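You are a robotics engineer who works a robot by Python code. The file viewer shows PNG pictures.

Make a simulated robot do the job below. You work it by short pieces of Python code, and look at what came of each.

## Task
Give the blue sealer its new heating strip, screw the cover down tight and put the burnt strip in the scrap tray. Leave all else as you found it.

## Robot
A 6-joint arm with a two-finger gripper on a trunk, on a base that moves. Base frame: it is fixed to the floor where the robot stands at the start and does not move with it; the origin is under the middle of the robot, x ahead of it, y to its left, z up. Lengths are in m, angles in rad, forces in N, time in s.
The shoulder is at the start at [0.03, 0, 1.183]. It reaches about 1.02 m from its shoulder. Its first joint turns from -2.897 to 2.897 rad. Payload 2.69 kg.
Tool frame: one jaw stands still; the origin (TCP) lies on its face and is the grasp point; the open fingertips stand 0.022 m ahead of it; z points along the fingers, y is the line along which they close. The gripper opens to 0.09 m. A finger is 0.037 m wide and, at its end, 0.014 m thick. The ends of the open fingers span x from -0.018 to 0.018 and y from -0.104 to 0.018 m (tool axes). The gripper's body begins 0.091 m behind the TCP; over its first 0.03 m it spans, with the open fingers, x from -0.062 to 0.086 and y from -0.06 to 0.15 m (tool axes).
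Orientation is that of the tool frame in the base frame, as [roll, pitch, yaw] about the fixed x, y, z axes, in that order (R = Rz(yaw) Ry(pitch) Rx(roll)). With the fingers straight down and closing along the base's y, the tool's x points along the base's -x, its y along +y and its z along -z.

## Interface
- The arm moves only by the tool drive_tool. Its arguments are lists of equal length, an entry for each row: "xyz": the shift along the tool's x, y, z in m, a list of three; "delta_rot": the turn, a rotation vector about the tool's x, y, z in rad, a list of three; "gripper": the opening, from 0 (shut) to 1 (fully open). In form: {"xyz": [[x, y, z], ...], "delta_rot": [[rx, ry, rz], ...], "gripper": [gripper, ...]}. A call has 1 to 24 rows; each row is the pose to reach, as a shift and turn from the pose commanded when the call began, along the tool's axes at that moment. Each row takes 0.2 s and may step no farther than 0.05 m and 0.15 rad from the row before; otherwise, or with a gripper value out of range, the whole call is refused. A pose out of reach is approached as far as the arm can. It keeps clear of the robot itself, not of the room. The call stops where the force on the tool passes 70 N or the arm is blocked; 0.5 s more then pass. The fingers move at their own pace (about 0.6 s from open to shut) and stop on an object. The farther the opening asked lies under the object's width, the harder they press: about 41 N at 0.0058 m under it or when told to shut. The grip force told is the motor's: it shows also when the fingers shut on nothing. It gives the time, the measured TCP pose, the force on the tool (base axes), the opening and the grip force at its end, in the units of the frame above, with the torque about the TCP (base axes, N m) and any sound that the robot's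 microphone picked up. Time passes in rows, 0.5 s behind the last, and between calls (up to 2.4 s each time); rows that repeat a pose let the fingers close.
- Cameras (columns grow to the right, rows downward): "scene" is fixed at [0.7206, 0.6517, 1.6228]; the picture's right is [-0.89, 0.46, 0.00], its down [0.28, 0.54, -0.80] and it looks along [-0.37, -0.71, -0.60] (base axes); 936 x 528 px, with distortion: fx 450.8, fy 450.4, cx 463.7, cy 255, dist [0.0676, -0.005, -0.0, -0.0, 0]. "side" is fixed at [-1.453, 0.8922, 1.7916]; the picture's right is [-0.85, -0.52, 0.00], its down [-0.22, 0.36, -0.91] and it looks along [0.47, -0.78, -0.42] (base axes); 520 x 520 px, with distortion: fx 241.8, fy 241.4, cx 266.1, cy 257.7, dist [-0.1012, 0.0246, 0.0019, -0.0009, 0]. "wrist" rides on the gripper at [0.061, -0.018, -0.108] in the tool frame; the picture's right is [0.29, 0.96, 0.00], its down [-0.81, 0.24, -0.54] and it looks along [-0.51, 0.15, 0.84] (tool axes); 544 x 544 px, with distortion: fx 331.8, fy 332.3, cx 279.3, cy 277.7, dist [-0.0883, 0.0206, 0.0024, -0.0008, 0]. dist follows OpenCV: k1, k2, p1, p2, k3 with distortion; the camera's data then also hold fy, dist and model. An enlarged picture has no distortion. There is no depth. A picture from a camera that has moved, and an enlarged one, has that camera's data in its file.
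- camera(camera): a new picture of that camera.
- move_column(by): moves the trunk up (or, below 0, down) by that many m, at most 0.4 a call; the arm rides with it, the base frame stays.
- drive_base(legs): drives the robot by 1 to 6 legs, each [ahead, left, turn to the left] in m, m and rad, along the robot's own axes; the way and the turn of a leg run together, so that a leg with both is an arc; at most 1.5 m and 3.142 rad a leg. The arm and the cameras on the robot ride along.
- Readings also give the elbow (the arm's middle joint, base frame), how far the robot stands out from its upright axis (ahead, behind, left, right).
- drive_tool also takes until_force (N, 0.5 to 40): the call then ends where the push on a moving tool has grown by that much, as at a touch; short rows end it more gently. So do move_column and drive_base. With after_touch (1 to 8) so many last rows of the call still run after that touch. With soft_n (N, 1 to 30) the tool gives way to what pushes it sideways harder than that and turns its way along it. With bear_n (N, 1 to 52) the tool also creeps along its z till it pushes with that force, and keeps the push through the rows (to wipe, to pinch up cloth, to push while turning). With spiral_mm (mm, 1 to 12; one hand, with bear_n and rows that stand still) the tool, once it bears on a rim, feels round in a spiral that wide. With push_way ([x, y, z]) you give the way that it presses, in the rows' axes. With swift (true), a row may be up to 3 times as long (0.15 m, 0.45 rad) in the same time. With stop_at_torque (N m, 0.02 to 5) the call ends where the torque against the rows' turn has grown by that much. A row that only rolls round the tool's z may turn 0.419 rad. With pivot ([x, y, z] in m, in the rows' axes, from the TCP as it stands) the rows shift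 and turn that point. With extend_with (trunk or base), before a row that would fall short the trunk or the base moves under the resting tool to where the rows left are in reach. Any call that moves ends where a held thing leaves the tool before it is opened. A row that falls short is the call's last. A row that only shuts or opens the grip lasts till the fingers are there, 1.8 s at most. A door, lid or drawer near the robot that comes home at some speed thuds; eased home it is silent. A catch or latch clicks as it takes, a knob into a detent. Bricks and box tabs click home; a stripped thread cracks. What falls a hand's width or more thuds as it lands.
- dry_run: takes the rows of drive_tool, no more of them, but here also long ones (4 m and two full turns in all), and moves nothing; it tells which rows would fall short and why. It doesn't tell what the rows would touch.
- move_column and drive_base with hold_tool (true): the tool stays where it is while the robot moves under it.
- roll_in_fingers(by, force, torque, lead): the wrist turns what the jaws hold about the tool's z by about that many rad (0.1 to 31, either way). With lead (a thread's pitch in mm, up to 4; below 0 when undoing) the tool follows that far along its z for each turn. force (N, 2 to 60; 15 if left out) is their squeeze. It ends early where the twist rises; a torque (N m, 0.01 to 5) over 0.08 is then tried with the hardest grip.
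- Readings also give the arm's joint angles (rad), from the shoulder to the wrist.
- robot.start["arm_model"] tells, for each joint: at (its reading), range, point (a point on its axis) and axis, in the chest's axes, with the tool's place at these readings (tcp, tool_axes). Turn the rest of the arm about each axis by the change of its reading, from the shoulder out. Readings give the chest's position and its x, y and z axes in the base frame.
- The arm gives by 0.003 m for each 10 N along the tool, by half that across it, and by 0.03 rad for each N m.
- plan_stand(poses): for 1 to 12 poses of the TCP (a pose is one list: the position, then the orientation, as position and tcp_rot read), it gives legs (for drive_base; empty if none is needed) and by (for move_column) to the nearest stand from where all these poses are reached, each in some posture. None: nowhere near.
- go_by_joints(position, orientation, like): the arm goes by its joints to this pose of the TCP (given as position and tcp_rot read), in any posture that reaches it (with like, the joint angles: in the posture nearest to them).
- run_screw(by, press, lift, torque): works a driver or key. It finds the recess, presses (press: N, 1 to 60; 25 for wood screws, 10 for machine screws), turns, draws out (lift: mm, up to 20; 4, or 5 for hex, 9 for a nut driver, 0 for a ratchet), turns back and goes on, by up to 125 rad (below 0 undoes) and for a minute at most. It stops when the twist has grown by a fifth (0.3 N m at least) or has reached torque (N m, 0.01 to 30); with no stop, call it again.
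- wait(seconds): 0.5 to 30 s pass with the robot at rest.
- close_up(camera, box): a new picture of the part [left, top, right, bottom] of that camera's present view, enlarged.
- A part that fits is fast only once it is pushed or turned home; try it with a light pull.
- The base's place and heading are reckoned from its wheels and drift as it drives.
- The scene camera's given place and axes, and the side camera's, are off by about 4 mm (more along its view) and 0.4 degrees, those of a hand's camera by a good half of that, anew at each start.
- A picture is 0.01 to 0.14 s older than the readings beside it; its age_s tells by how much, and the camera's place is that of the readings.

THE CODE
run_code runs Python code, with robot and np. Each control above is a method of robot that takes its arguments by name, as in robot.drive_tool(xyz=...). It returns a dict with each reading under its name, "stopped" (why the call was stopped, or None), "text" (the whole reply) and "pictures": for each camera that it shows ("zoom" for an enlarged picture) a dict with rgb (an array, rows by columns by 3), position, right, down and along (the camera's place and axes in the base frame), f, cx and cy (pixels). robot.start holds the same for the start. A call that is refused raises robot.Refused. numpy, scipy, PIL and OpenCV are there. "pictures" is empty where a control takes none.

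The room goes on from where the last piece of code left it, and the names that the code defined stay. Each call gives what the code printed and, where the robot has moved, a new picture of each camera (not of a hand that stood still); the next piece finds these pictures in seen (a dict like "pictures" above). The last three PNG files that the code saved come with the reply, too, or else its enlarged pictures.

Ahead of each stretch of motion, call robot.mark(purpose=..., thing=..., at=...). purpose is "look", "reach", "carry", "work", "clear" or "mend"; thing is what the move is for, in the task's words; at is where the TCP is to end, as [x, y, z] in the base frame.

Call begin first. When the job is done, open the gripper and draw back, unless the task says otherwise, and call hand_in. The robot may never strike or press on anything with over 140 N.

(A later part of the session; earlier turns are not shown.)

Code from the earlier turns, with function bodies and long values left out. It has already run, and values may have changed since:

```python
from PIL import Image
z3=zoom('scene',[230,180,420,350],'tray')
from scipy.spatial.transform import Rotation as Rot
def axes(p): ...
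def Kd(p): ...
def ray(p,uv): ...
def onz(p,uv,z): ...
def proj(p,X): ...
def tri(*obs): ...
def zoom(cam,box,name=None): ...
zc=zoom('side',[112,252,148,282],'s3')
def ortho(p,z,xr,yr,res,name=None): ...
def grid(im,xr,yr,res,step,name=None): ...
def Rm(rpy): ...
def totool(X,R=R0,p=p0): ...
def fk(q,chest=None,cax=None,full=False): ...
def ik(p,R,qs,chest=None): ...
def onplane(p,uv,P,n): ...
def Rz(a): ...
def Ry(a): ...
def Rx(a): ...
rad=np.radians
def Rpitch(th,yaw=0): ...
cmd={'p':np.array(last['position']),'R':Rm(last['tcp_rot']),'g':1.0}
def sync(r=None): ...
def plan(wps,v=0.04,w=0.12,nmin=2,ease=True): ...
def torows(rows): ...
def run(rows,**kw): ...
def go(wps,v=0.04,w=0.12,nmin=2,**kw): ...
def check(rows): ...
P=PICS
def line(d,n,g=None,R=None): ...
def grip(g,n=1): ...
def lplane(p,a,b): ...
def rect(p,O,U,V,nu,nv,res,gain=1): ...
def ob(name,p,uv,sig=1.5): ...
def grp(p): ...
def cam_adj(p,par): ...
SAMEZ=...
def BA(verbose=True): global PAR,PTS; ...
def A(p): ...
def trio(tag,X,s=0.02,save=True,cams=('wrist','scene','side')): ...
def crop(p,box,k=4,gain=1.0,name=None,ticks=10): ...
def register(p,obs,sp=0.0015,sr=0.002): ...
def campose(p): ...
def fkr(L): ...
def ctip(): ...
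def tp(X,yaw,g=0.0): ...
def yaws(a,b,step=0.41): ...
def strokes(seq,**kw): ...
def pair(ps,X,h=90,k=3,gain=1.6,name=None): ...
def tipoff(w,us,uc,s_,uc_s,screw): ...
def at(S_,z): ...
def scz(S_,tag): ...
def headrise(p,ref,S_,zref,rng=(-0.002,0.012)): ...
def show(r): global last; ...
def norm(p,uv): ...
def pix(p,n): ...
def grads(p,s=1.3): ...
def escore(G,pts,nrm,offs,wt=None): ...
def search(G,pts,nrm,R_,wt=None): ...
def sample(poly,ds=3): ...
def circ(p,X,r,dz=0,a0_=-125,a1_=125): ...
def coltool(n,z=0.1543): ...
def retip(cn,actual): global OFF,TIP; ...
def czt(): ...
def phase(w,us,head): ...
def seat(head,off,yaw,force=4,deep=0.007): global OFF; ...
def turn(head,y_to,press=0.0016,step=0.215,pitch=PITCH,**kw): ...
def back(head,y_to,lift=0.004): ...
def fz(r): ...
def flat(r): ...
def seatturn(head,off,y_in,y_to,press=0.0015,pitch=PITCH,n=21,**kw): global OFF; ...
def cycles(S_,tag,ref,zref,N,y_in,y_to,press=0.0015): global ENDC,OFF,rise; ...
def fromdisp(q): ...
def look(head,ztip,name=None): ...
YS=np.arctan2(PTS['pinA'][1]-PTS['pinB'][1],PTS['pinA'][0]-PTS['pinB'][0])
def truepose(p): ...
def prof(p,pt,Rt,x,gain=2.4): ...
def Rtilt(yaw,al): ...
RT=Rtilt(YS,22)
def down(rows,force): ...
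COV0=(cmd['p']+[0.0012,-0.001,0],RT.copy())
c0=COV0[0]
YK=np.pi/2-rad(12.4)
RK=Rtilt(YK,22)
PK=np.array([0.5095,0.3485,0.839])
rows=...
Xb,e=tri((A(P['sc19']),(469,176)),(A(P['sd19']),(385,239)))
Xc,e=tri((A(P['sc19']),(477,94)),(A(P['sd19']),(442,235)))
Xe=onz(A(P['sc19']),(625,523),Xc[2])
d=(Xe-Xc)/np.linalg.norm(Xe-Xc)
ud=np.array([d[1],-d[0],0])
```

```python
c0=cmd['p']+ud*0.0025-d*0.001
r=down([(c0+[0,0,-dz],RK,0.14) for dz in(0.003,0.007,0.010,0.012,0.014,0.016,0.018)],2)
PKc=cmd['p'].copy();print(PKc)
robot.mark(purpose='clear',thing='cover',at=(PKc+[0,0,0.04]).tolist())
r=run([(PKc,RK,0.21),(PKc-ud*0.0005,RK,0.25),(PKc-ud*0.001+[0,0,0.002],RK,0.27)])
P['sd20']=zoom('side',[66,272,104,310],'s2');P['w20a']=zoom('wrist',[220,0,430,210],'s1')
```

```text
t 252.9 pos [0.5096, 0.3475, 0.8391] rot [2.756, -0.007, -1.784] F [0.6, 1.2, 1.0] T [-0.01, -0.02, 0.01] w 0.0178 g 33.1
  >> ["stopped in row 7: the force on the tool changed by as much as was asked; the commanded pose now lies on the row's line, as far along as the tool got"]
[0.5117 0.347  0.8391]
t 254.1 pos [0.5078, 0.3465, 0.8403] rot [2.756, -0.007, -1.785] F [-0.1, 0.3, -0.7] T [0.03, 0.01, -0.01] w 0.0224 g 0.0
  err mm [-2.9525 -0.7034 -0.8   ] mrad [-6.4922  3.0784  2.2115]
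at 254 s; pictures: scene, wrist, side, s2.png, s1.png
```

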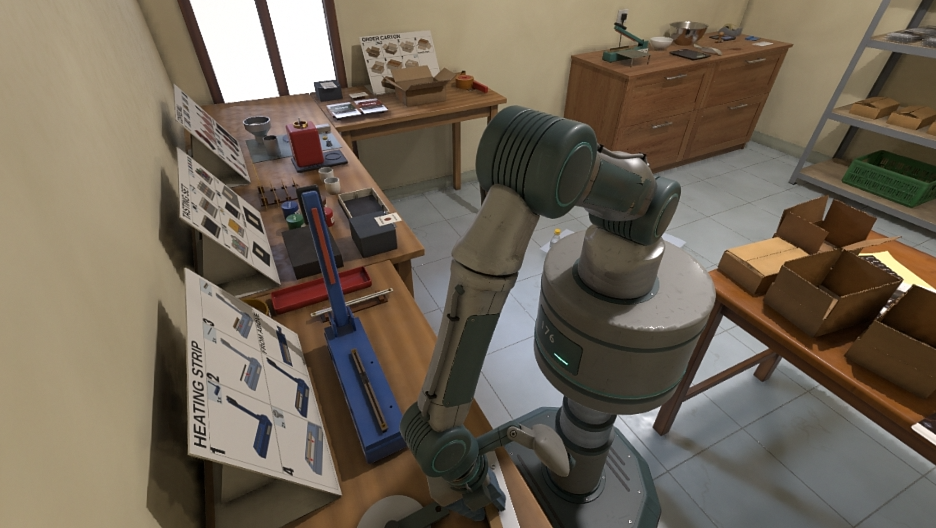

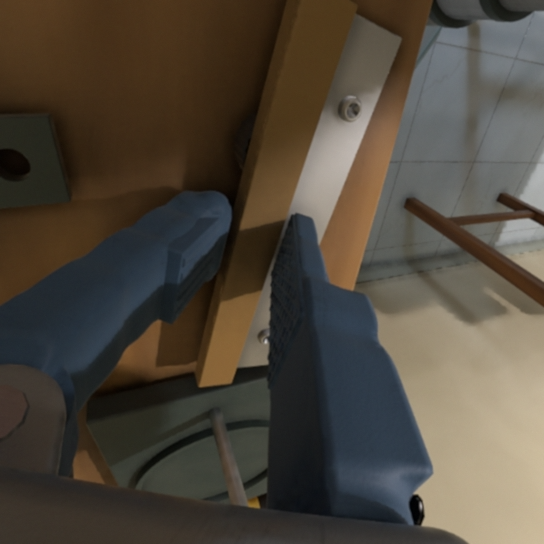

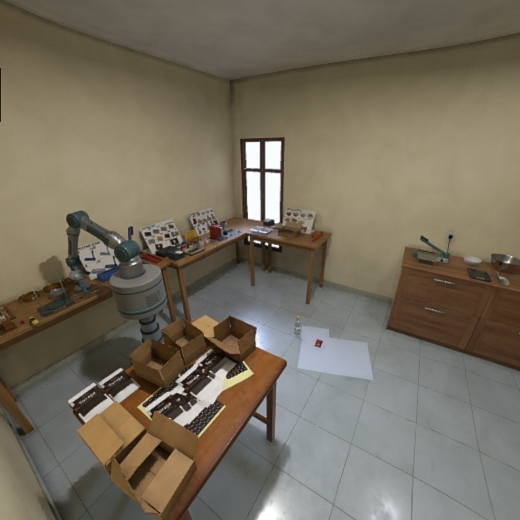

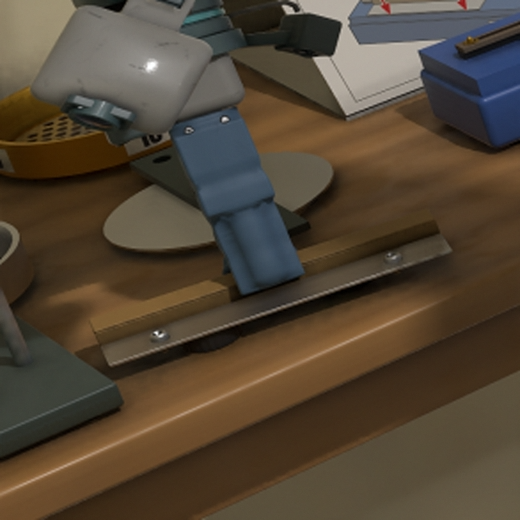

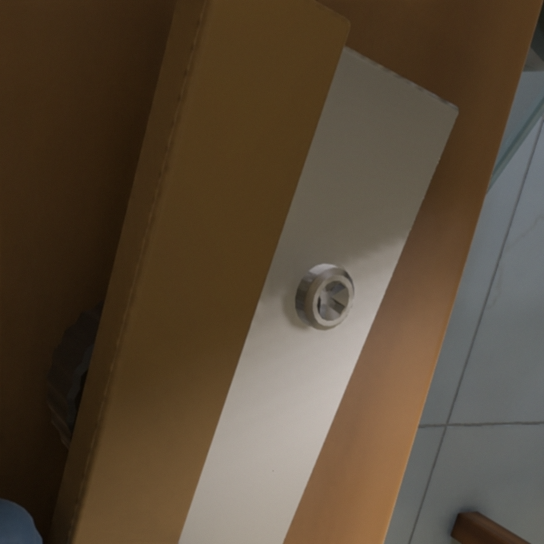

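```python
RS=Rtilt(YS,28)
# readings have shown a steady offset from my bookkeeping; take it over
cmd['R']=Rot.from_rotvec([-0.006,0.0015,0.004]).as_matrix()@cmd['R'];RKc=cmd['R'].copy()
cmd['p']=cmd['p']+[-0.0012,-0.0003,0];PKc=PKc+[-0.0012,-0.0003,0]
GS=np.array([0.6308,0.040,0.8782])
robot.mark(purpose='reach',thing='burnt strip',at=GS.tolist())
c0=cmd['p'].copy()
rows=plan([(c0+[0,0,0.025],None,0.27),([0.54,0.26,0.915],Rtilt(YK+0.08,24),0.2),([0.615,0.08,0.925],RS,0.14),(GS+[0,0,0.016],RS,0.14)],v=0.04)
check(rows)
r=run(rows)
P['w21']=robot.camera(camera='wrist')['pictures']['wrist']
P['w21a']=zoom('wrist',[260,0,410,150],'s1');P['w21c']=zoom('wrist',[170,320,280,430],'s2')
P['sc21']=zoom('scene',[330,345,415,435]);Image.fromarray(np.clip(P['sc21']['rgb'].astype(float)*1.8,0,255).astype('u1')).save('s3.png')
P['park']=zoom('scene',[440,440,540,528])
```

```text
0 [0.5096 0.3469 0.8603] [-0.3594  0.8906  0.      1.831   0.2879  0.7718 -1.2403] True 0.0
3 [0.5399 0.2602 0.915 ] [-0.1917  0.8051  0.      1.8041  0.1633  0.9377 -1.3664] True 0.0
6 [0.5838 0.154  0.9232] [-0.0076  0.8648  0.      1.6453  0.0329  1.0902 -1.5245] True 0.0
9 [0.6258 0.0527 0.9077] [ 0.1425  0.9968  0.      1.411  -0.0685  1.2195 -1.6686] True 0.0
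10 [0.6308 0.04   0.8942] [ 0.1608  1.0341  0.      1.3732 -0.0776  1.2191 -1.6817] True 0.0
every row is in reach
t 257.0 pos [0.6289, 0.0389, 0.8945] rot [2.656, 0.0, -1.574] F [0.9, -1.1, -0.3] T [0.03, -0.02, 0.02] w 0.0137 g 0.0
  err mm [-1.9 -1.1  0.3] mrad [-0.0131 -3.0995  2.0494]
at 257 s; pictures: scene, wrist, side, s1.png, s2.png, s3.png
```

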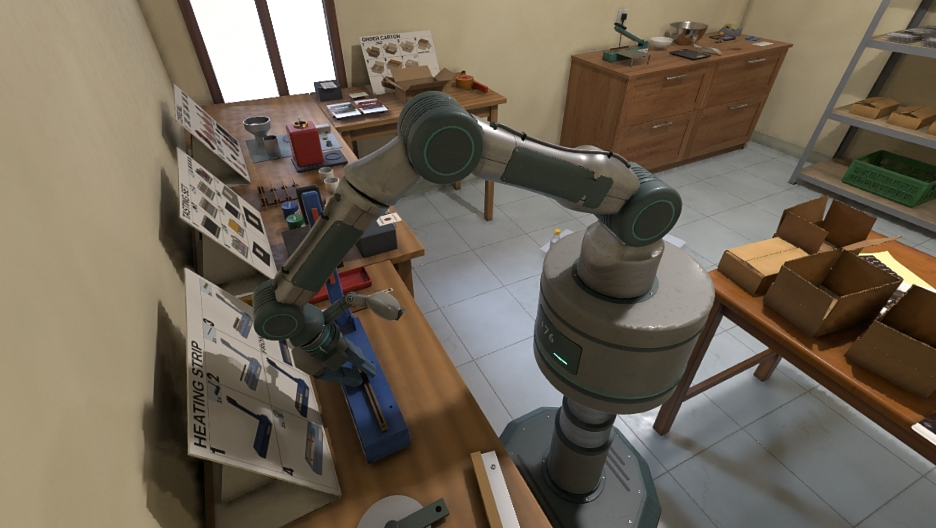

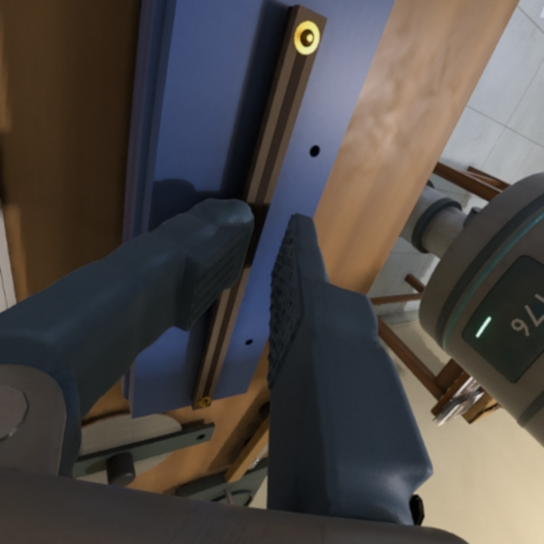

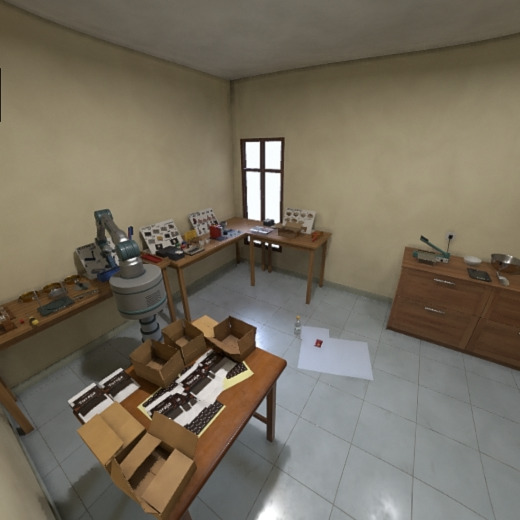

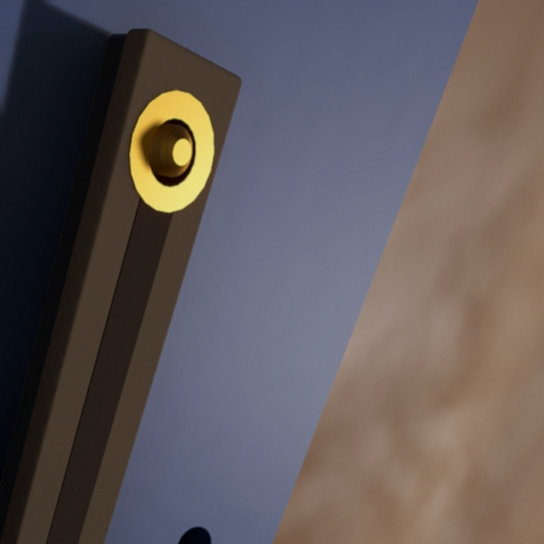

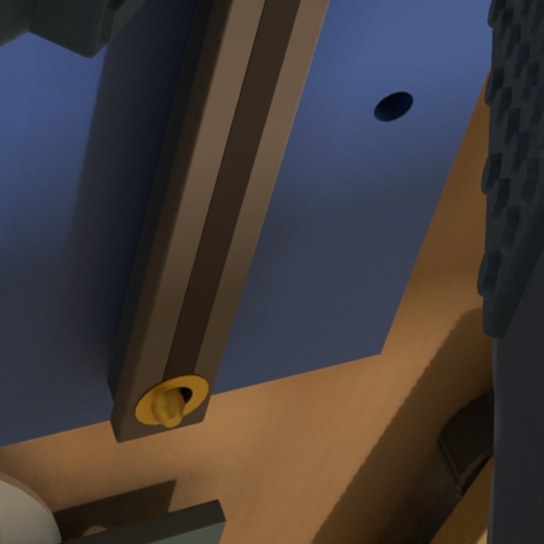

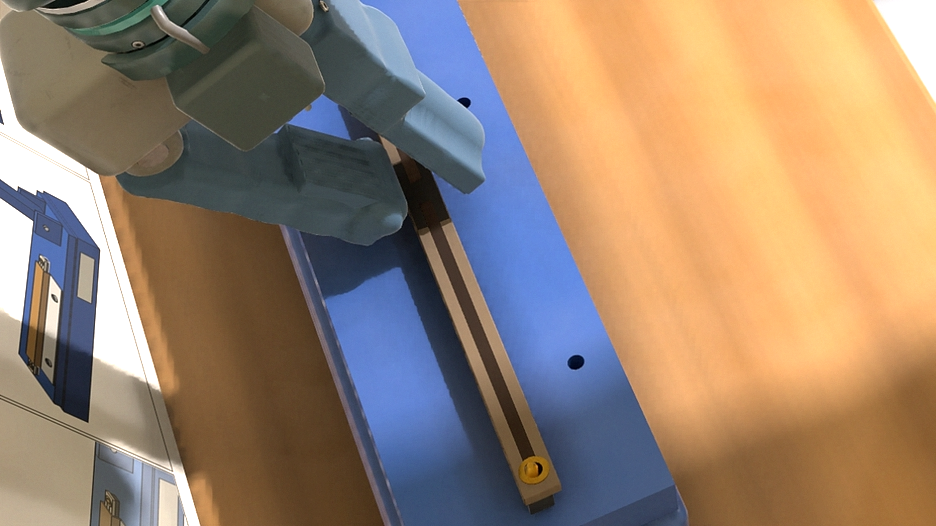

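```python
for n,p,uv in [('pinB',P['w21a'],(182.5,152.5)),('pinA',P['w21c'],(171,420)),('deckA',P['w21c'],(382,354)),('holeA',P['w21c'],(393.5,106.5)),('holeA',P['deckA'],(477,177.5)),('holeB',P['deckB'],(540,289))]: ob(n,p,uv)
ob('holeB',P['w21'],(314.5,151),0.5)
SAMEZ+=[('holeA','holeB'),('holeA','deckA')]
BA(False)
for n in('pinA','pinB','holeA','holeB','deckA','eyeA','scrA','scrB'): print(n,PTS[n])
pt,Rt=truepose(P['w21']);print(pt,pt-cmd['p'],Rot.from_matrix(Rt@RS.T).as_rotvec())
print(onz(A(P['w21a']),(172,151),0.8699),onz(A(P['w21c']),(172,400),0.8699),onz(A(P['w21a']),(241,80),0.8696),onz(A(P['w21a']),(146,29),0.8696))
```

```text
pinA [0.6326 0.159  0.8727]
pinB [ 0.6315 -0.0376  0.8727]
holeA [0.6053 0.121  0.8594]
holeB [0.6048 0.0006 0.8593]
deckA [0.5925 0.1771 0.8594]
eyeA [0.6325 0.1589 0.8698]
scrA [0.6051 0.1211 0.8654]
scrB [0.6046 0.0007 0.8654]
[0.6304 0.0383 0.8938] [-0.0004 -0.0017 -0.0004] [ 0.0028 -0.0046  0.002 ]
[ 0.631  -0.0377  0.8699] [0.6318 0.1589 0.8699] [ 0.6254 -0.0452  0.8696] [ 0.637  -0.0453  0.8696]
at 257 s; pictures: none, as the robot has not moved
```

```python
g0=np.array([0.6314,0.0405,0.8786])
r=down([(g0+[0,0,dz],RS,0.117) for dz in(0.012,0.008,0.005,0.003,0.001,-0.001,-0.003)],4)
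c0=cmd['p'].copy()
r=run([(c0+[0,0,-0.0015],RS,0.117),(c0+[0,0,-0.0018],RS,0.03),(c0+[0,0,-0.0018],RS,0.03)])
P['w22b']=zoom('wrist',[175,175,335,335]);Image.fromarray(np.clip(P['w22b']['rgb'].astype(float)*2.5,0,255).astype('u1')).save('s1.png')
P['sc22']=zoom('scene',[330,345,415,435]);Image.fromarray(np.clip(P['sc22']['rgb'].astype(float)*1.8,0,255).astype('u1')).save('s2.png')
P['w22a']=zoom('wrist',[280,0,380,100],'s3')
```

```text
t 258.9 pos [0.6314, 0.0386, 0.8796] rot [2.656, 0.0, -1.574] F [0.8, -0.7, 1.8] T [-0.01, -0.03, 0.0] w 0.0107 g 0.0
  >> ["stopped in row 7: the force on the tool changed by as much as was asked; the commanded pose now lies on the row's line, as far along as the tool got"]
t 260.0 pos [0.6314, 0.0377, 0.8793] rot [2.657, 0.003, -1.574] F [2.4, 1.0, 2.4] T [0.02, 0.01, 0.01] w 0.0085 g 32.0
  err mm [ 0.  -2.8  1.5] mrad [ 2.9826 -4.1122  2.0433]
at 260 s; pictures: scene, wrist, side, s1.png, s2.png, s3.png
```

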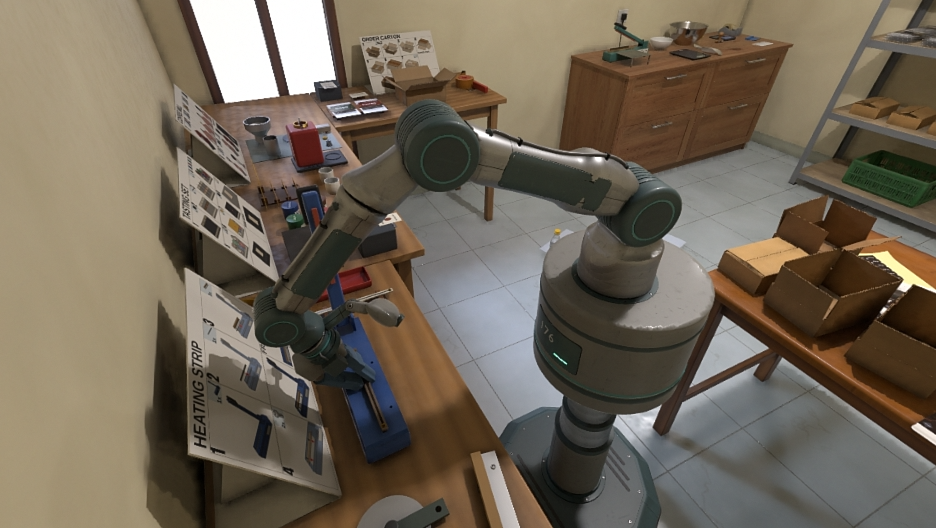

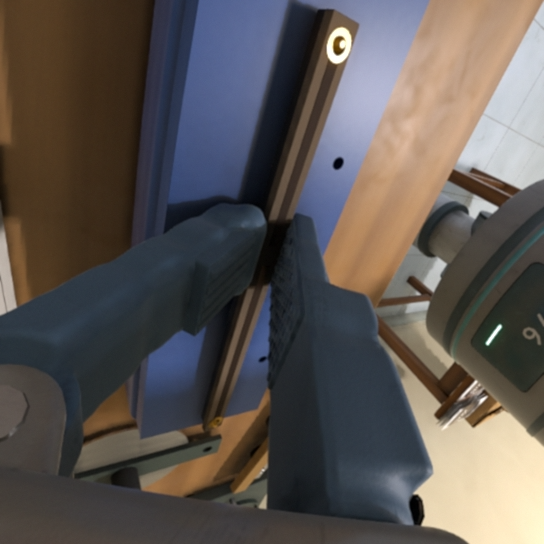

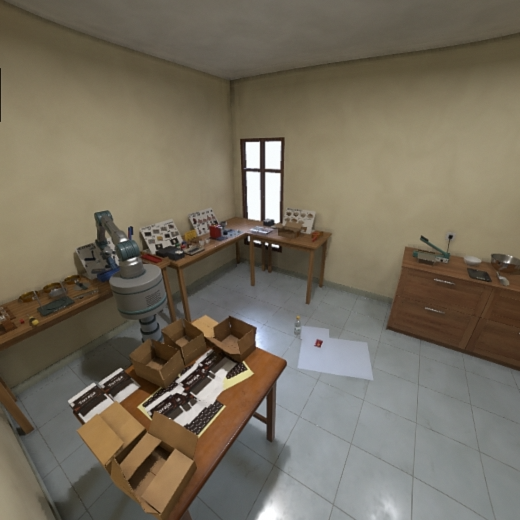

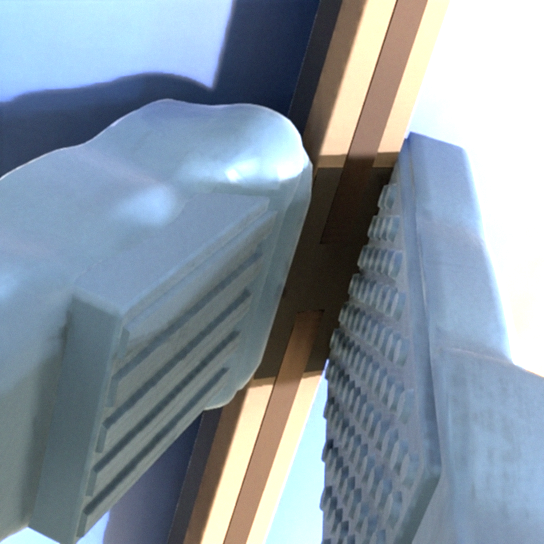

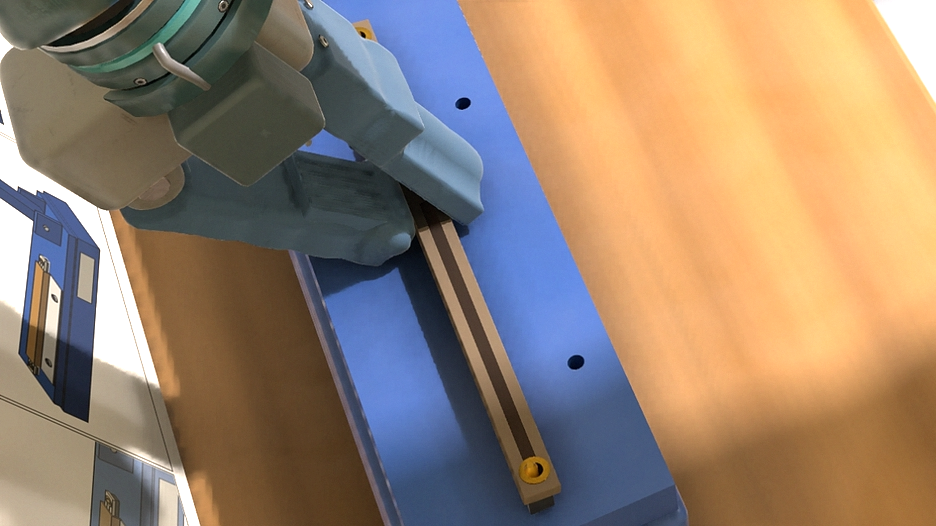

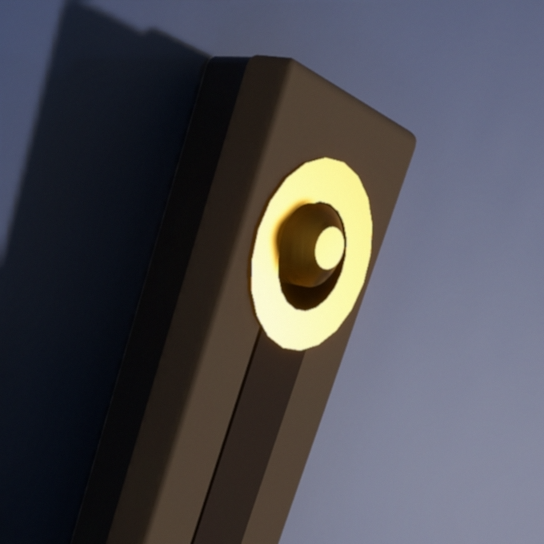

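```python
P['w22']=seen['wrist']
for n,a_,b_ in [('near-',(230,90),(583,268)),('near+',(377,120),(606,311)),('far-',(158,377),(300,348)),('far+',(275,397),(312,398))]:
    print(n,tri((A(P['w1z']),a_),(A(z3),b_)))
print('new far',tri((A(P['A4d']),(400,109)),(A(z3),(430,414)),(A(zc),(415,167))),'near',PTS['newN'],onz(A(z3),(430,414),PTS['newN'][2]))
print('label box',tri((A(P['w1']),(171,264)),(A(z3),(683,144))),'black lid',tri((A(P['w1']),(176,339)),(A(z3),(514,233))))
robot.mark(purpose='carry',thing='burnt strip',at=[0.61,-0.355,0.825])
STR0=cmd['p']+[0.0008,-0.0003,0]
r=down([(STR0+[0,0,dz],RS,0.03) for dz in(0.0025,0.005,0.008,0.012,0.017,0.022)],6)
P['sc23']=zoom('scene',[330,345,415,435]);Image.fromarray(np.clip(P['sc23']['rgb'].astype(float)*1.8,0,255).astype('u1')).save('s1.png')
```

```text
near- (array([ 0.5144, -0.3738,  0.8236]), [0.0021799237717335636, 0.002179923771733541])
near+ (array([ 0.5141, -0.3019,  0.8245]), [0.0005162531541926214, 0.0005162531541925546])
far- (array([ 0.7614, -0.3743,  0.8241]), [3.1665961971535865e-05, 3.166596197141806e-05])
far+ (array([ 0.7612, -0.3013,  0.8261]), [0.0014330343337015097, 0.0014330343337013293])
new far (array([ 0.6792, -0.2443,  0.8223]), [0.001406918272087098, 0.0009919981460087763, 0.0012336504082197358]) near [ 0.4836 -0.2419  0.8239] [ 0.6802 -0.2429  0.8239]
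label box (array([ 0.3871, -0.4302,  0.8858]), [0.0013301929317569424, 0.0013301929317570875]) black lid (array([ 0.5516, -0.4279,  0.8292]), [0.01200640245995879, 0.012006402459958534])
t 262.3 pos [0.6307, 0.0407, 0.9007] rot [2.656, 0.001, -1.574] F [0.2, -0.8, 0.0] T [-0.03, -0.01, -0.02] w 0.0085 g 31.5
  err mm [-1.5  0.5  0.9] mrad [ 0.9869 -3.1037  2.0479]
at 262 s; pictures: scene, wrist, side, s1.png
```

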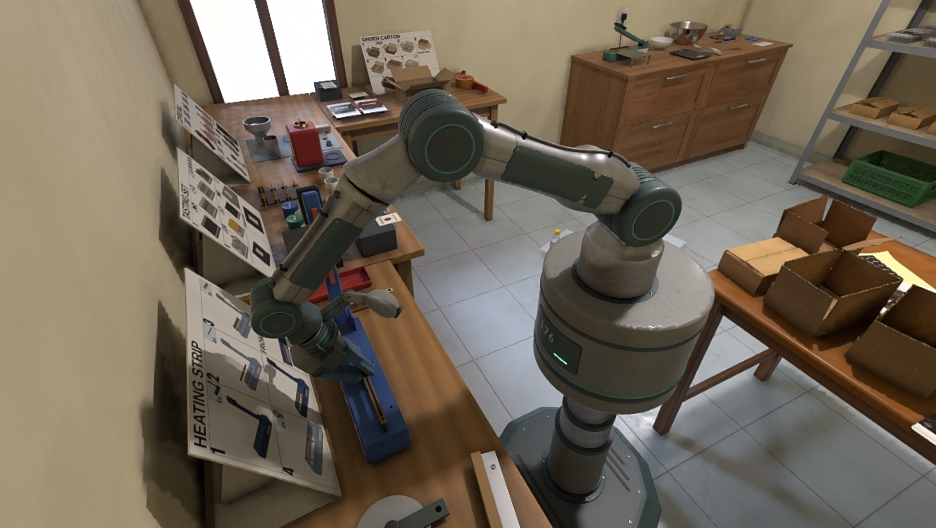

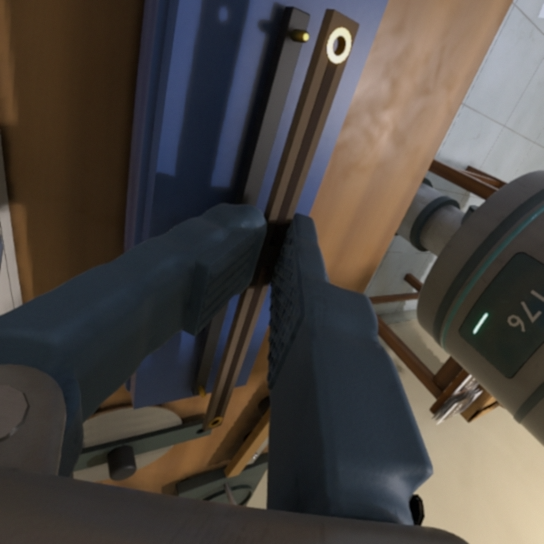

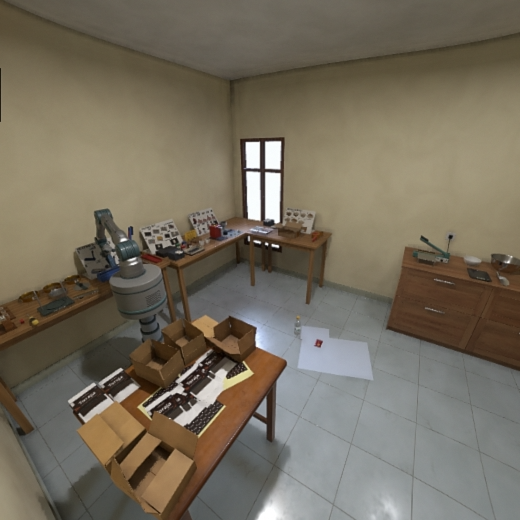

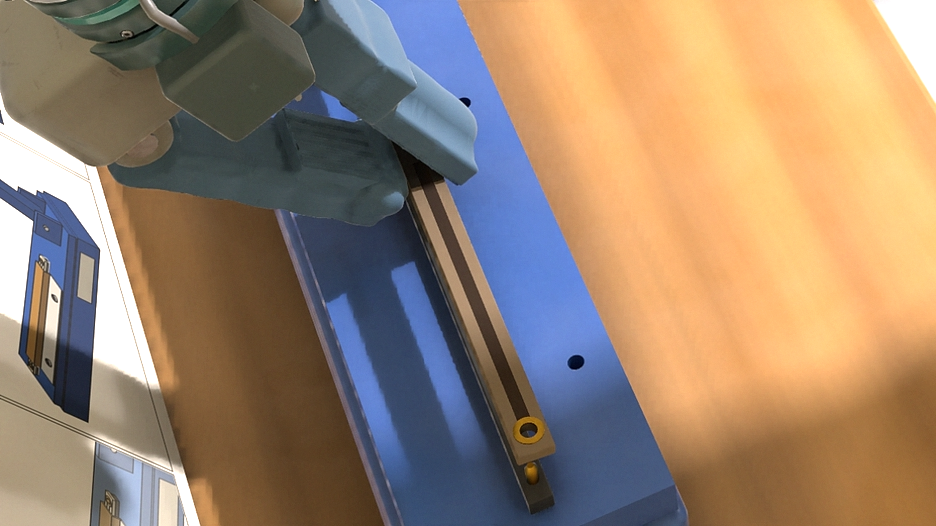

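```python
LEV=np.array([[x,-0.108-(z-0.86)*0.208-t,z] for z in np.arange(0.86,1.185,0.01) for x,t in[(0.615,0),(0.647,0),(0.615,0.027),(0.647,0.027)]]+[[x,-0.108-(z-0.86)*0.208-0.042,z] for z in np.arange(1.09,1.19,0.01) for x in(0.607,0.655)]+[[x,y,z] for x in(0.6,0.66) for y in(-0.095,-0.145) for z in(0.86,0.90)])
def clear(rows):
    q=np.array(last['joint angles']);ch=np.array(last['chest position']);out=[]
    for p,R,g in rows:
        q,e,ok=ik(p,R,q,ch);pts=fk(q,ch,full=True)[2]
        sp={'fore':[(pts[3]*(1-t)+pts[5]*t,0.055) for t in np.linspace(0,1,12)],'wrist':[(pts[5],0.065),(p+R@[0,0,-0.16],0.05)],
            'body':[(p+R@np.array(v),0.03) for v in[(-0.04,0,-0.115),(0,-0.045,-0.11),(0.068,-0.02,-0.115),(0,0,-0.04),(0,-0.03,-0.02)]],
            'lamp':[(p+R@[0,0.125,-0.128],0.05)],'strip':[(p+R@[x,-0.004,0.012],0.008) for x in np.linspace(-0.15,0.09,13)]}
        out.append([min(np.linalg.norm(LEV-c,axis=1).min()-r_ for c,r_ in v) for v in sp.values()])
    print(dict(zip(sp,np.min(out,0).round(3))),np.argmin(out,0))
RTR=Rtilt(0,20);PT_=np.array([0.612,-0.334,0.826])
rows=plan([([0.58,0.035,0.925],Rtilt(1.35,27),None),([0.47,-0.03,0.93],Rtilt(0.8,24),None),([0.435,-0.2,0.925],Rtilt(0.2,20),None),([0.48,-0.32,0.905],RTR,None),(PT_+[-0.015,0,0.05],RTR,None),(PT_+[0,0,0.022],RTR,None)],v=0.04,w=0.135)
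print(len(rows));clear(rows);check(rows)
```

```text
19
{'fore': np.float64(0.048), 'wrist': np.float64(0.038), 'body': np.float64(0.054), 'lamp': np.float64(0.031), 'strip': np.float64(0.02)} [ 6  6  2 16  9]
0 [0.6157 0.0396 0.9098] [ 0.1739  0.9784  0.      1.449  -0.0518  1.1959 -1.6431] True 0.0
3 [0.5232 0.0153 0.9285] [ 0.3222  0.784   0.      1.8144  0.0693  0.9891 -1.4799] True 0.0
6 [ 0.4624 -0.0469  0.9299] [ 0.5503  0.7091  0.      1.9712  0.1557  0.8602 -1.39  ] True 0.0
9 [ 0.4376 -0.1576  0.9269] [ 0.8042  0.7486  0.      1.8711  0.1905  0.8675 -1.2928] True 0.0
12 [ 0.4491 -0.2718  0.9173] [ 0.9474  0.8966  0.      1.5612  0.2046  0.999  -1.186 ] True 0.0
15 [ 0.535  -0.3298  0.8945] [ 0.9061  1.1338  0.      1.1072  0.2293  1.189  -1.0229] True 0.0
18 [ 0.612 -0.334  0.848] [ 0.8292  1.401   0.      0.6612  0.2391  1.348  -0.914 ] True 0.0
every row is in reach
at 262 s; pictures: scene, wrist, side
```

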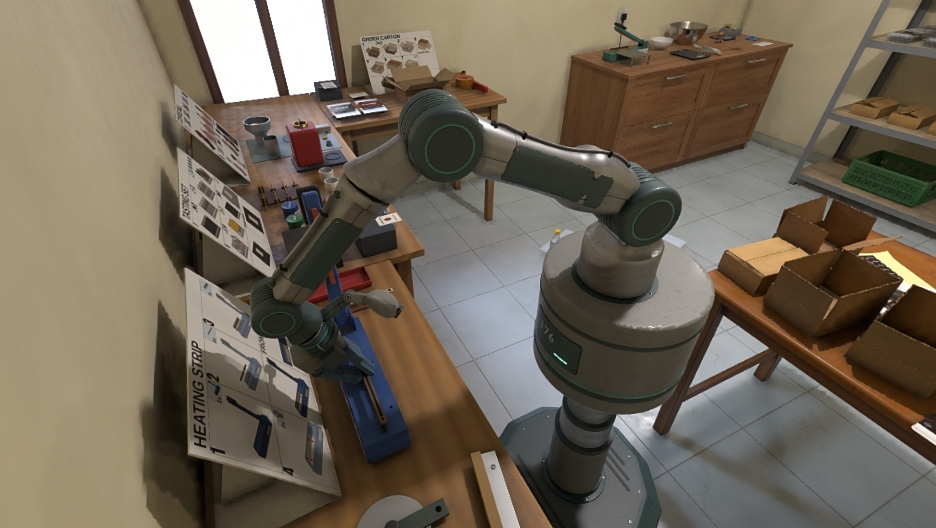

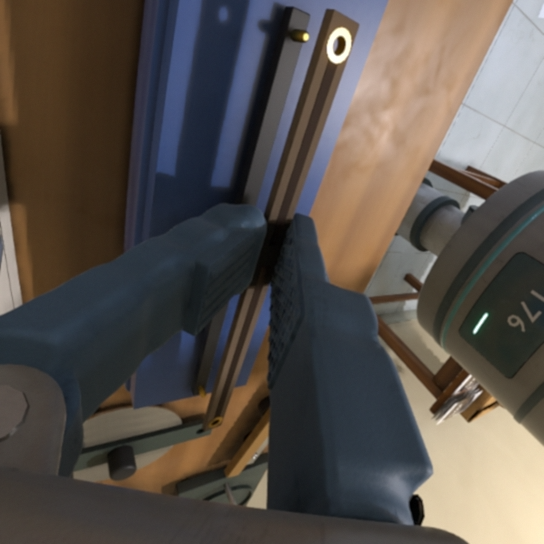

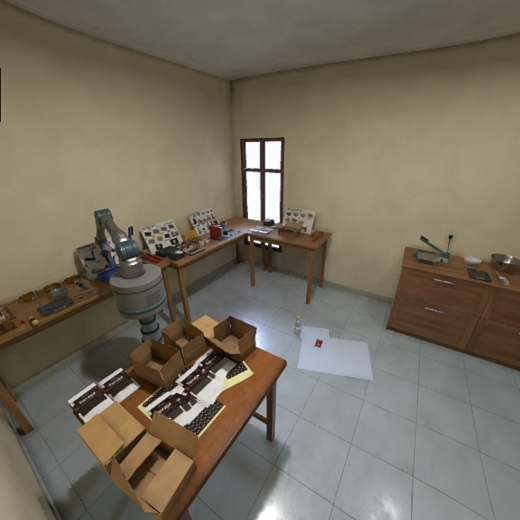

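```python
P['w23']=seen['wrist'];P['w23a']=zoom('wrist',[275,0,375,100]);P['w23c']=zoom('wrist',[175,370,245,440])
r=run(rows)
P['sc24']=zoom('scene',[255,235,400,330]);Image.fromarray(np.clip(P['sc24']['rgb'].astype(float)*1.5,0,255).astype('u1')).save('s1.png')
P['bare']=zoom('scene',[335,340,420,440],'s2')
```

```text
t 266.9 pos [0.6111, -0.334, 0.8477] rot [2.792, 0.005, -3.141] F [0.4, -0.4, -0.7] T [0.0, -0.03, 0.0] w 0.0085 g 31.2
  err mm [-0.9  0.  -0.3] mrad [ 0.5283 -4.9998  0.594 ]
at 267 s; pictures: scene, wrist, side, s1.png, s2.png
```

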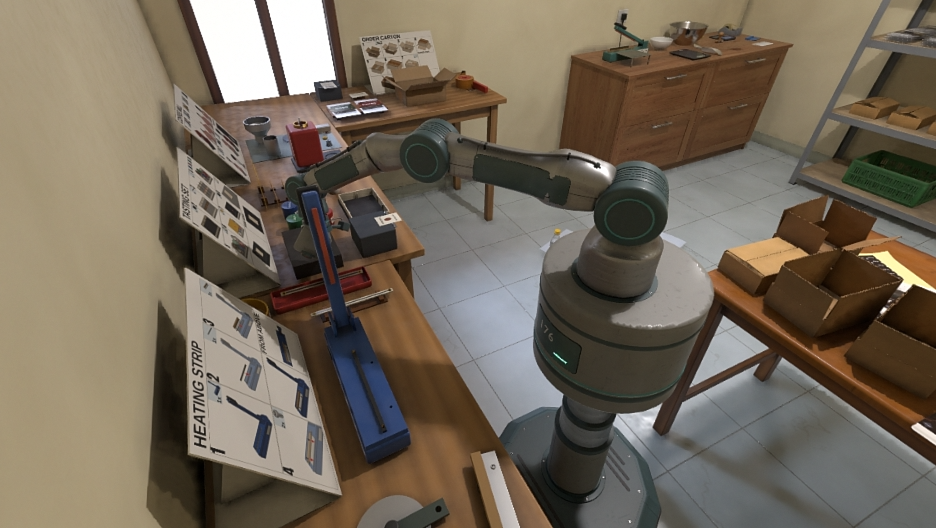

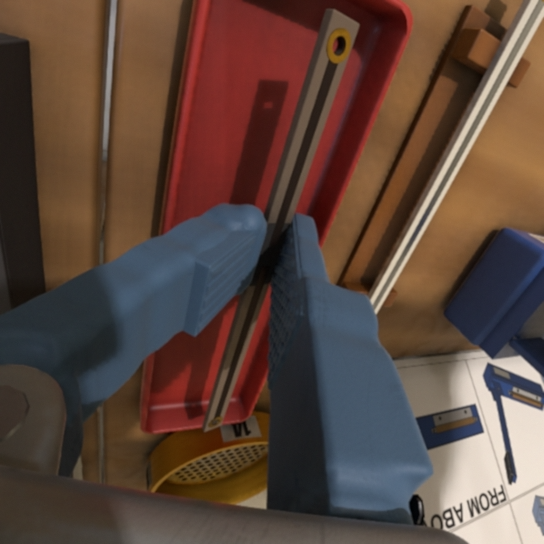

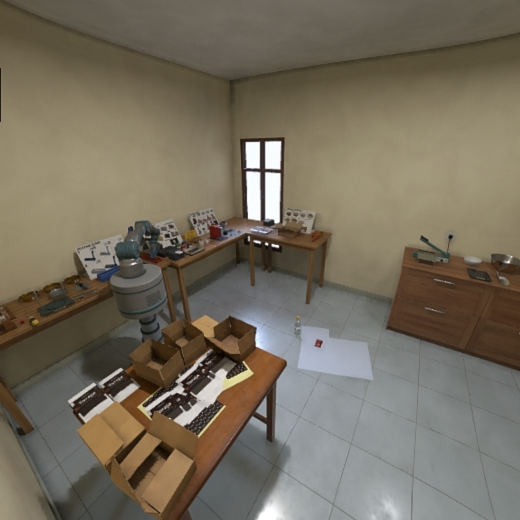

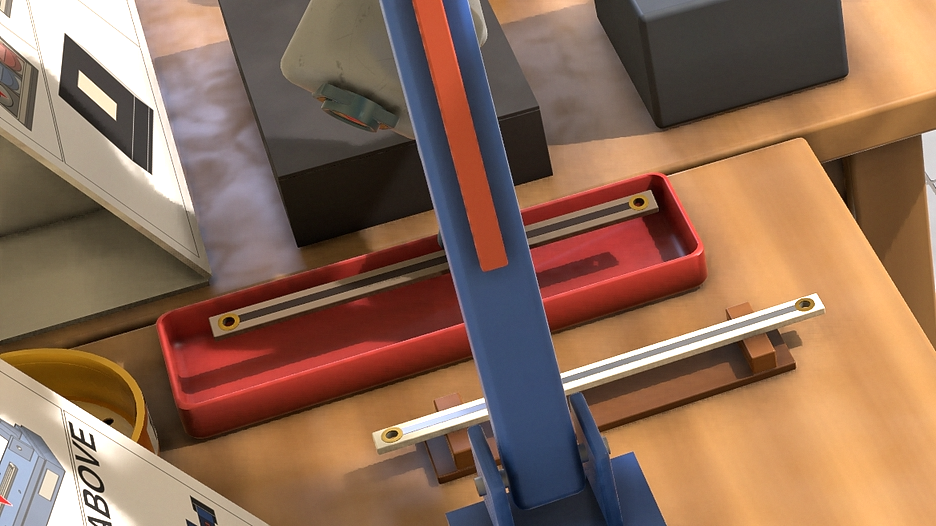

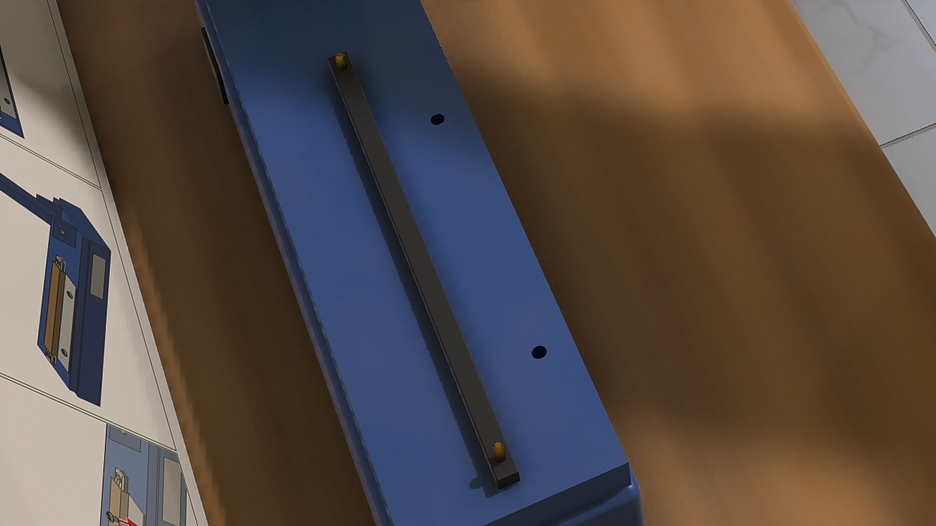

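```python
P['w24']=seen['wrist']
print(onz(A(P['sc24']),(639,202),0.838),onz(A(P['sc24']),(229,321),0.838),onz(A(P['sc24']),(804.5,304),0.8239),onz(A(P['sc24']),(391.5,434.5),0.8239))
c0=cmd['p']+[0.003,0,0]
r=down([(c0+[0,0,-dz],RTR,0.03) for dz in(0.005,0.01,0.015,0.019,0.0225)],3)
robot.mark(purpose='clear',thing='burnt strip',at=(cmd['p']+[0,0,0.03]).tolist())
r=run([(cmd['p'],RTR,0.15),(cmd['p']+[0,0,0.002],RTR,0.17)])
P['sc25']=zoom('scene',[255,235,400,330]);Image.fromarray(np.clip(P['sc25']['rgb'].astype(float)*1.5,0,255).astype('u1')).save('s1.png')
```

```text
[ 0.5342 -0.3369  0.838 ] [ 0.7308 -0.3386  0.838 ] [ 0.4829 -0.2426  0.8239] [ 0.6791 -0.2435  0.8239]
t 268.3 pos [0.6133, -0.3352, 0.8243] rot [2.792, 0.003, -3.141] F [-0.2, -1.1, -1.0] T [0.02, -0.03, 0.05] w 0.0085 g 31.3
  err mm [-1.7 -1.2 -1.2] mrad [ 0.5277 -2.9998  0.5934]
t 269.3 pos [0.6145, -0.3353, 0.828] rot [2.792, 0.003, -3.141] F [-0.2, 0.3, -0.1] T [0.01, -0.01, -0.01] w 0.0135 g 0.1
  err mm [-0.5 -1.3  0.5] mrad [ 0.5277 -2.9998  0.5934]
at 269 s; pictures: scene, wrist, side, s1.png
```

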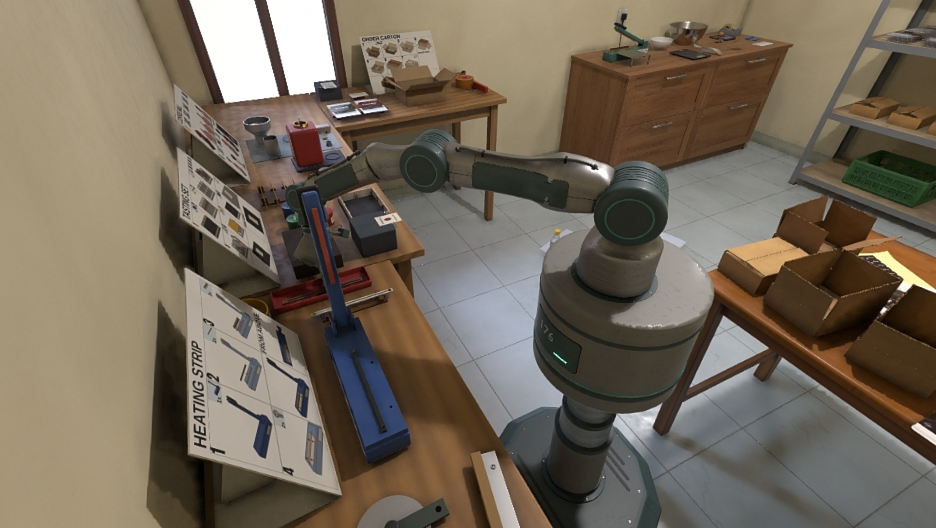

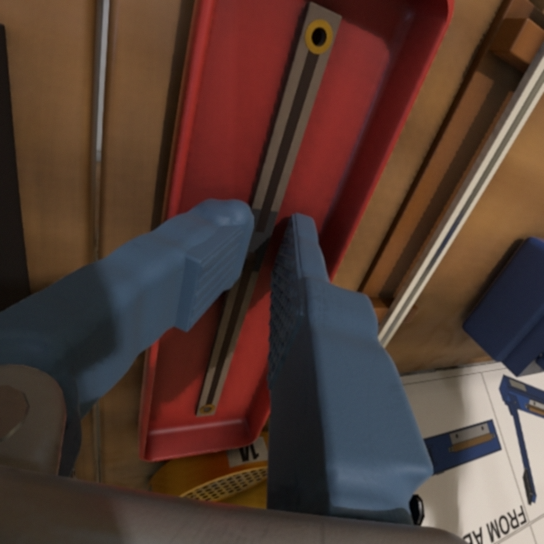

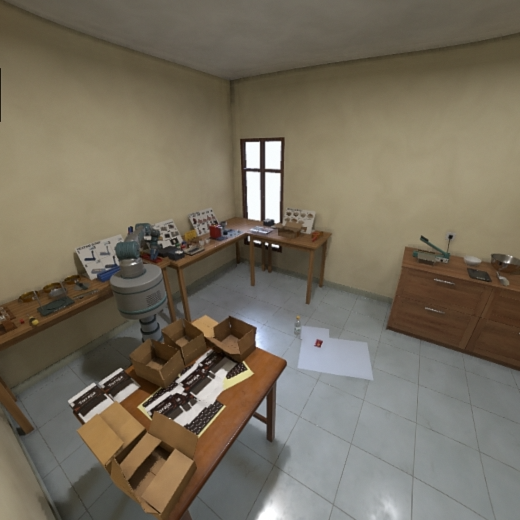

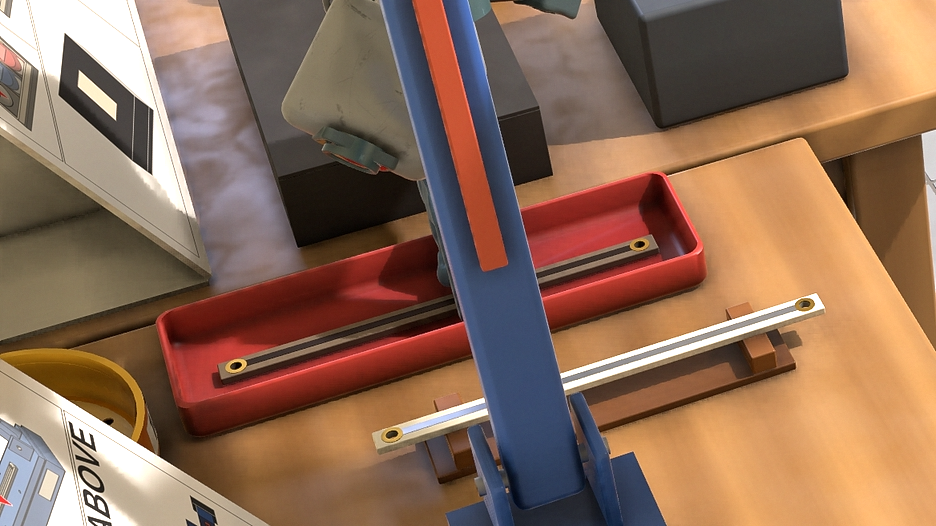

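```python
cmd['R']=Rot.from_rotvec([0.0005,-0.003,0.001]).as_matrix()@cmd['R'];cmd['p']=cmd['p']+[-0.0008,-0.0008,0]
YN=-0.0046;RN=Rtilt(YN,28);GN=np.array([0.547,-0.2420,0.8323])
robot.mark(purpose='reach',thing='new heating strip',at=GN.tolist())
c0=cmd['p'].copy()
rows=plan([(c0+[-0.008,0,0.032],None,0.17),([0.56,-0.30,0.872],Rtilt(YN,26),0.17),(GN+[0,0,0.022],RN,0.17)],v=0.028)
clear(rows+[(GN,RN,0)]);check(rows)
r=run(rows)
P['w26']=robot.camera(camera='wrist')['pictures']['wrist']
P['w26a']=zoom('wrist',[230,20,340,130],'s1');P['w26c']=zoom('wrist',[160,355,240,435],'s2')
P['sc26']=zoom('scene',[305,255,400,325]);Image.fromarray(np.clip(P['sc26']['rgb'].astype(float)*1.5,0,255).astype('u1')).save('s3.png')
```

```text
{'fore': np.float64(0.082), 'wrist': np.float64(0.104), 'body': np.float64(0.098), 'lamp': np.float64(0.021), 'strip': np.float64(0.089)} [0 6 7 6 6]
0 [ 0.6128 -0.3348  0.8405] [ 0.8284  1.4077  0.      0.6671  0.2424  1.3345 -0.9189] True 0.0
3 [ 0.5612 -0.3023  0.872 ] [ 0.8714  1.213   0.      1.0295  0.2987  1.2639 -1.0108] True 0.0
6 [ 0.547  -0.242   0.8543] [ 0.8377  1.1373  0.      1.2774  0.357   1.1276 -1.0533] True 0.0
every row is in reach
t 271.3 pos [0.546, -0.2421, 0.8545] rot [2.655, 0.0, 3.136] F [-0.6, 1.0, -0.4] T [0.0, -0.04, -0.01] w 0.0135 g 0.1
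  err mm [-1.  -0.1  0.2] mrad [-2.0995  0.0107 -0.9927]
at 271 s; pictures: scene, wrist, side, s1.png, s2.png, s3.png
```

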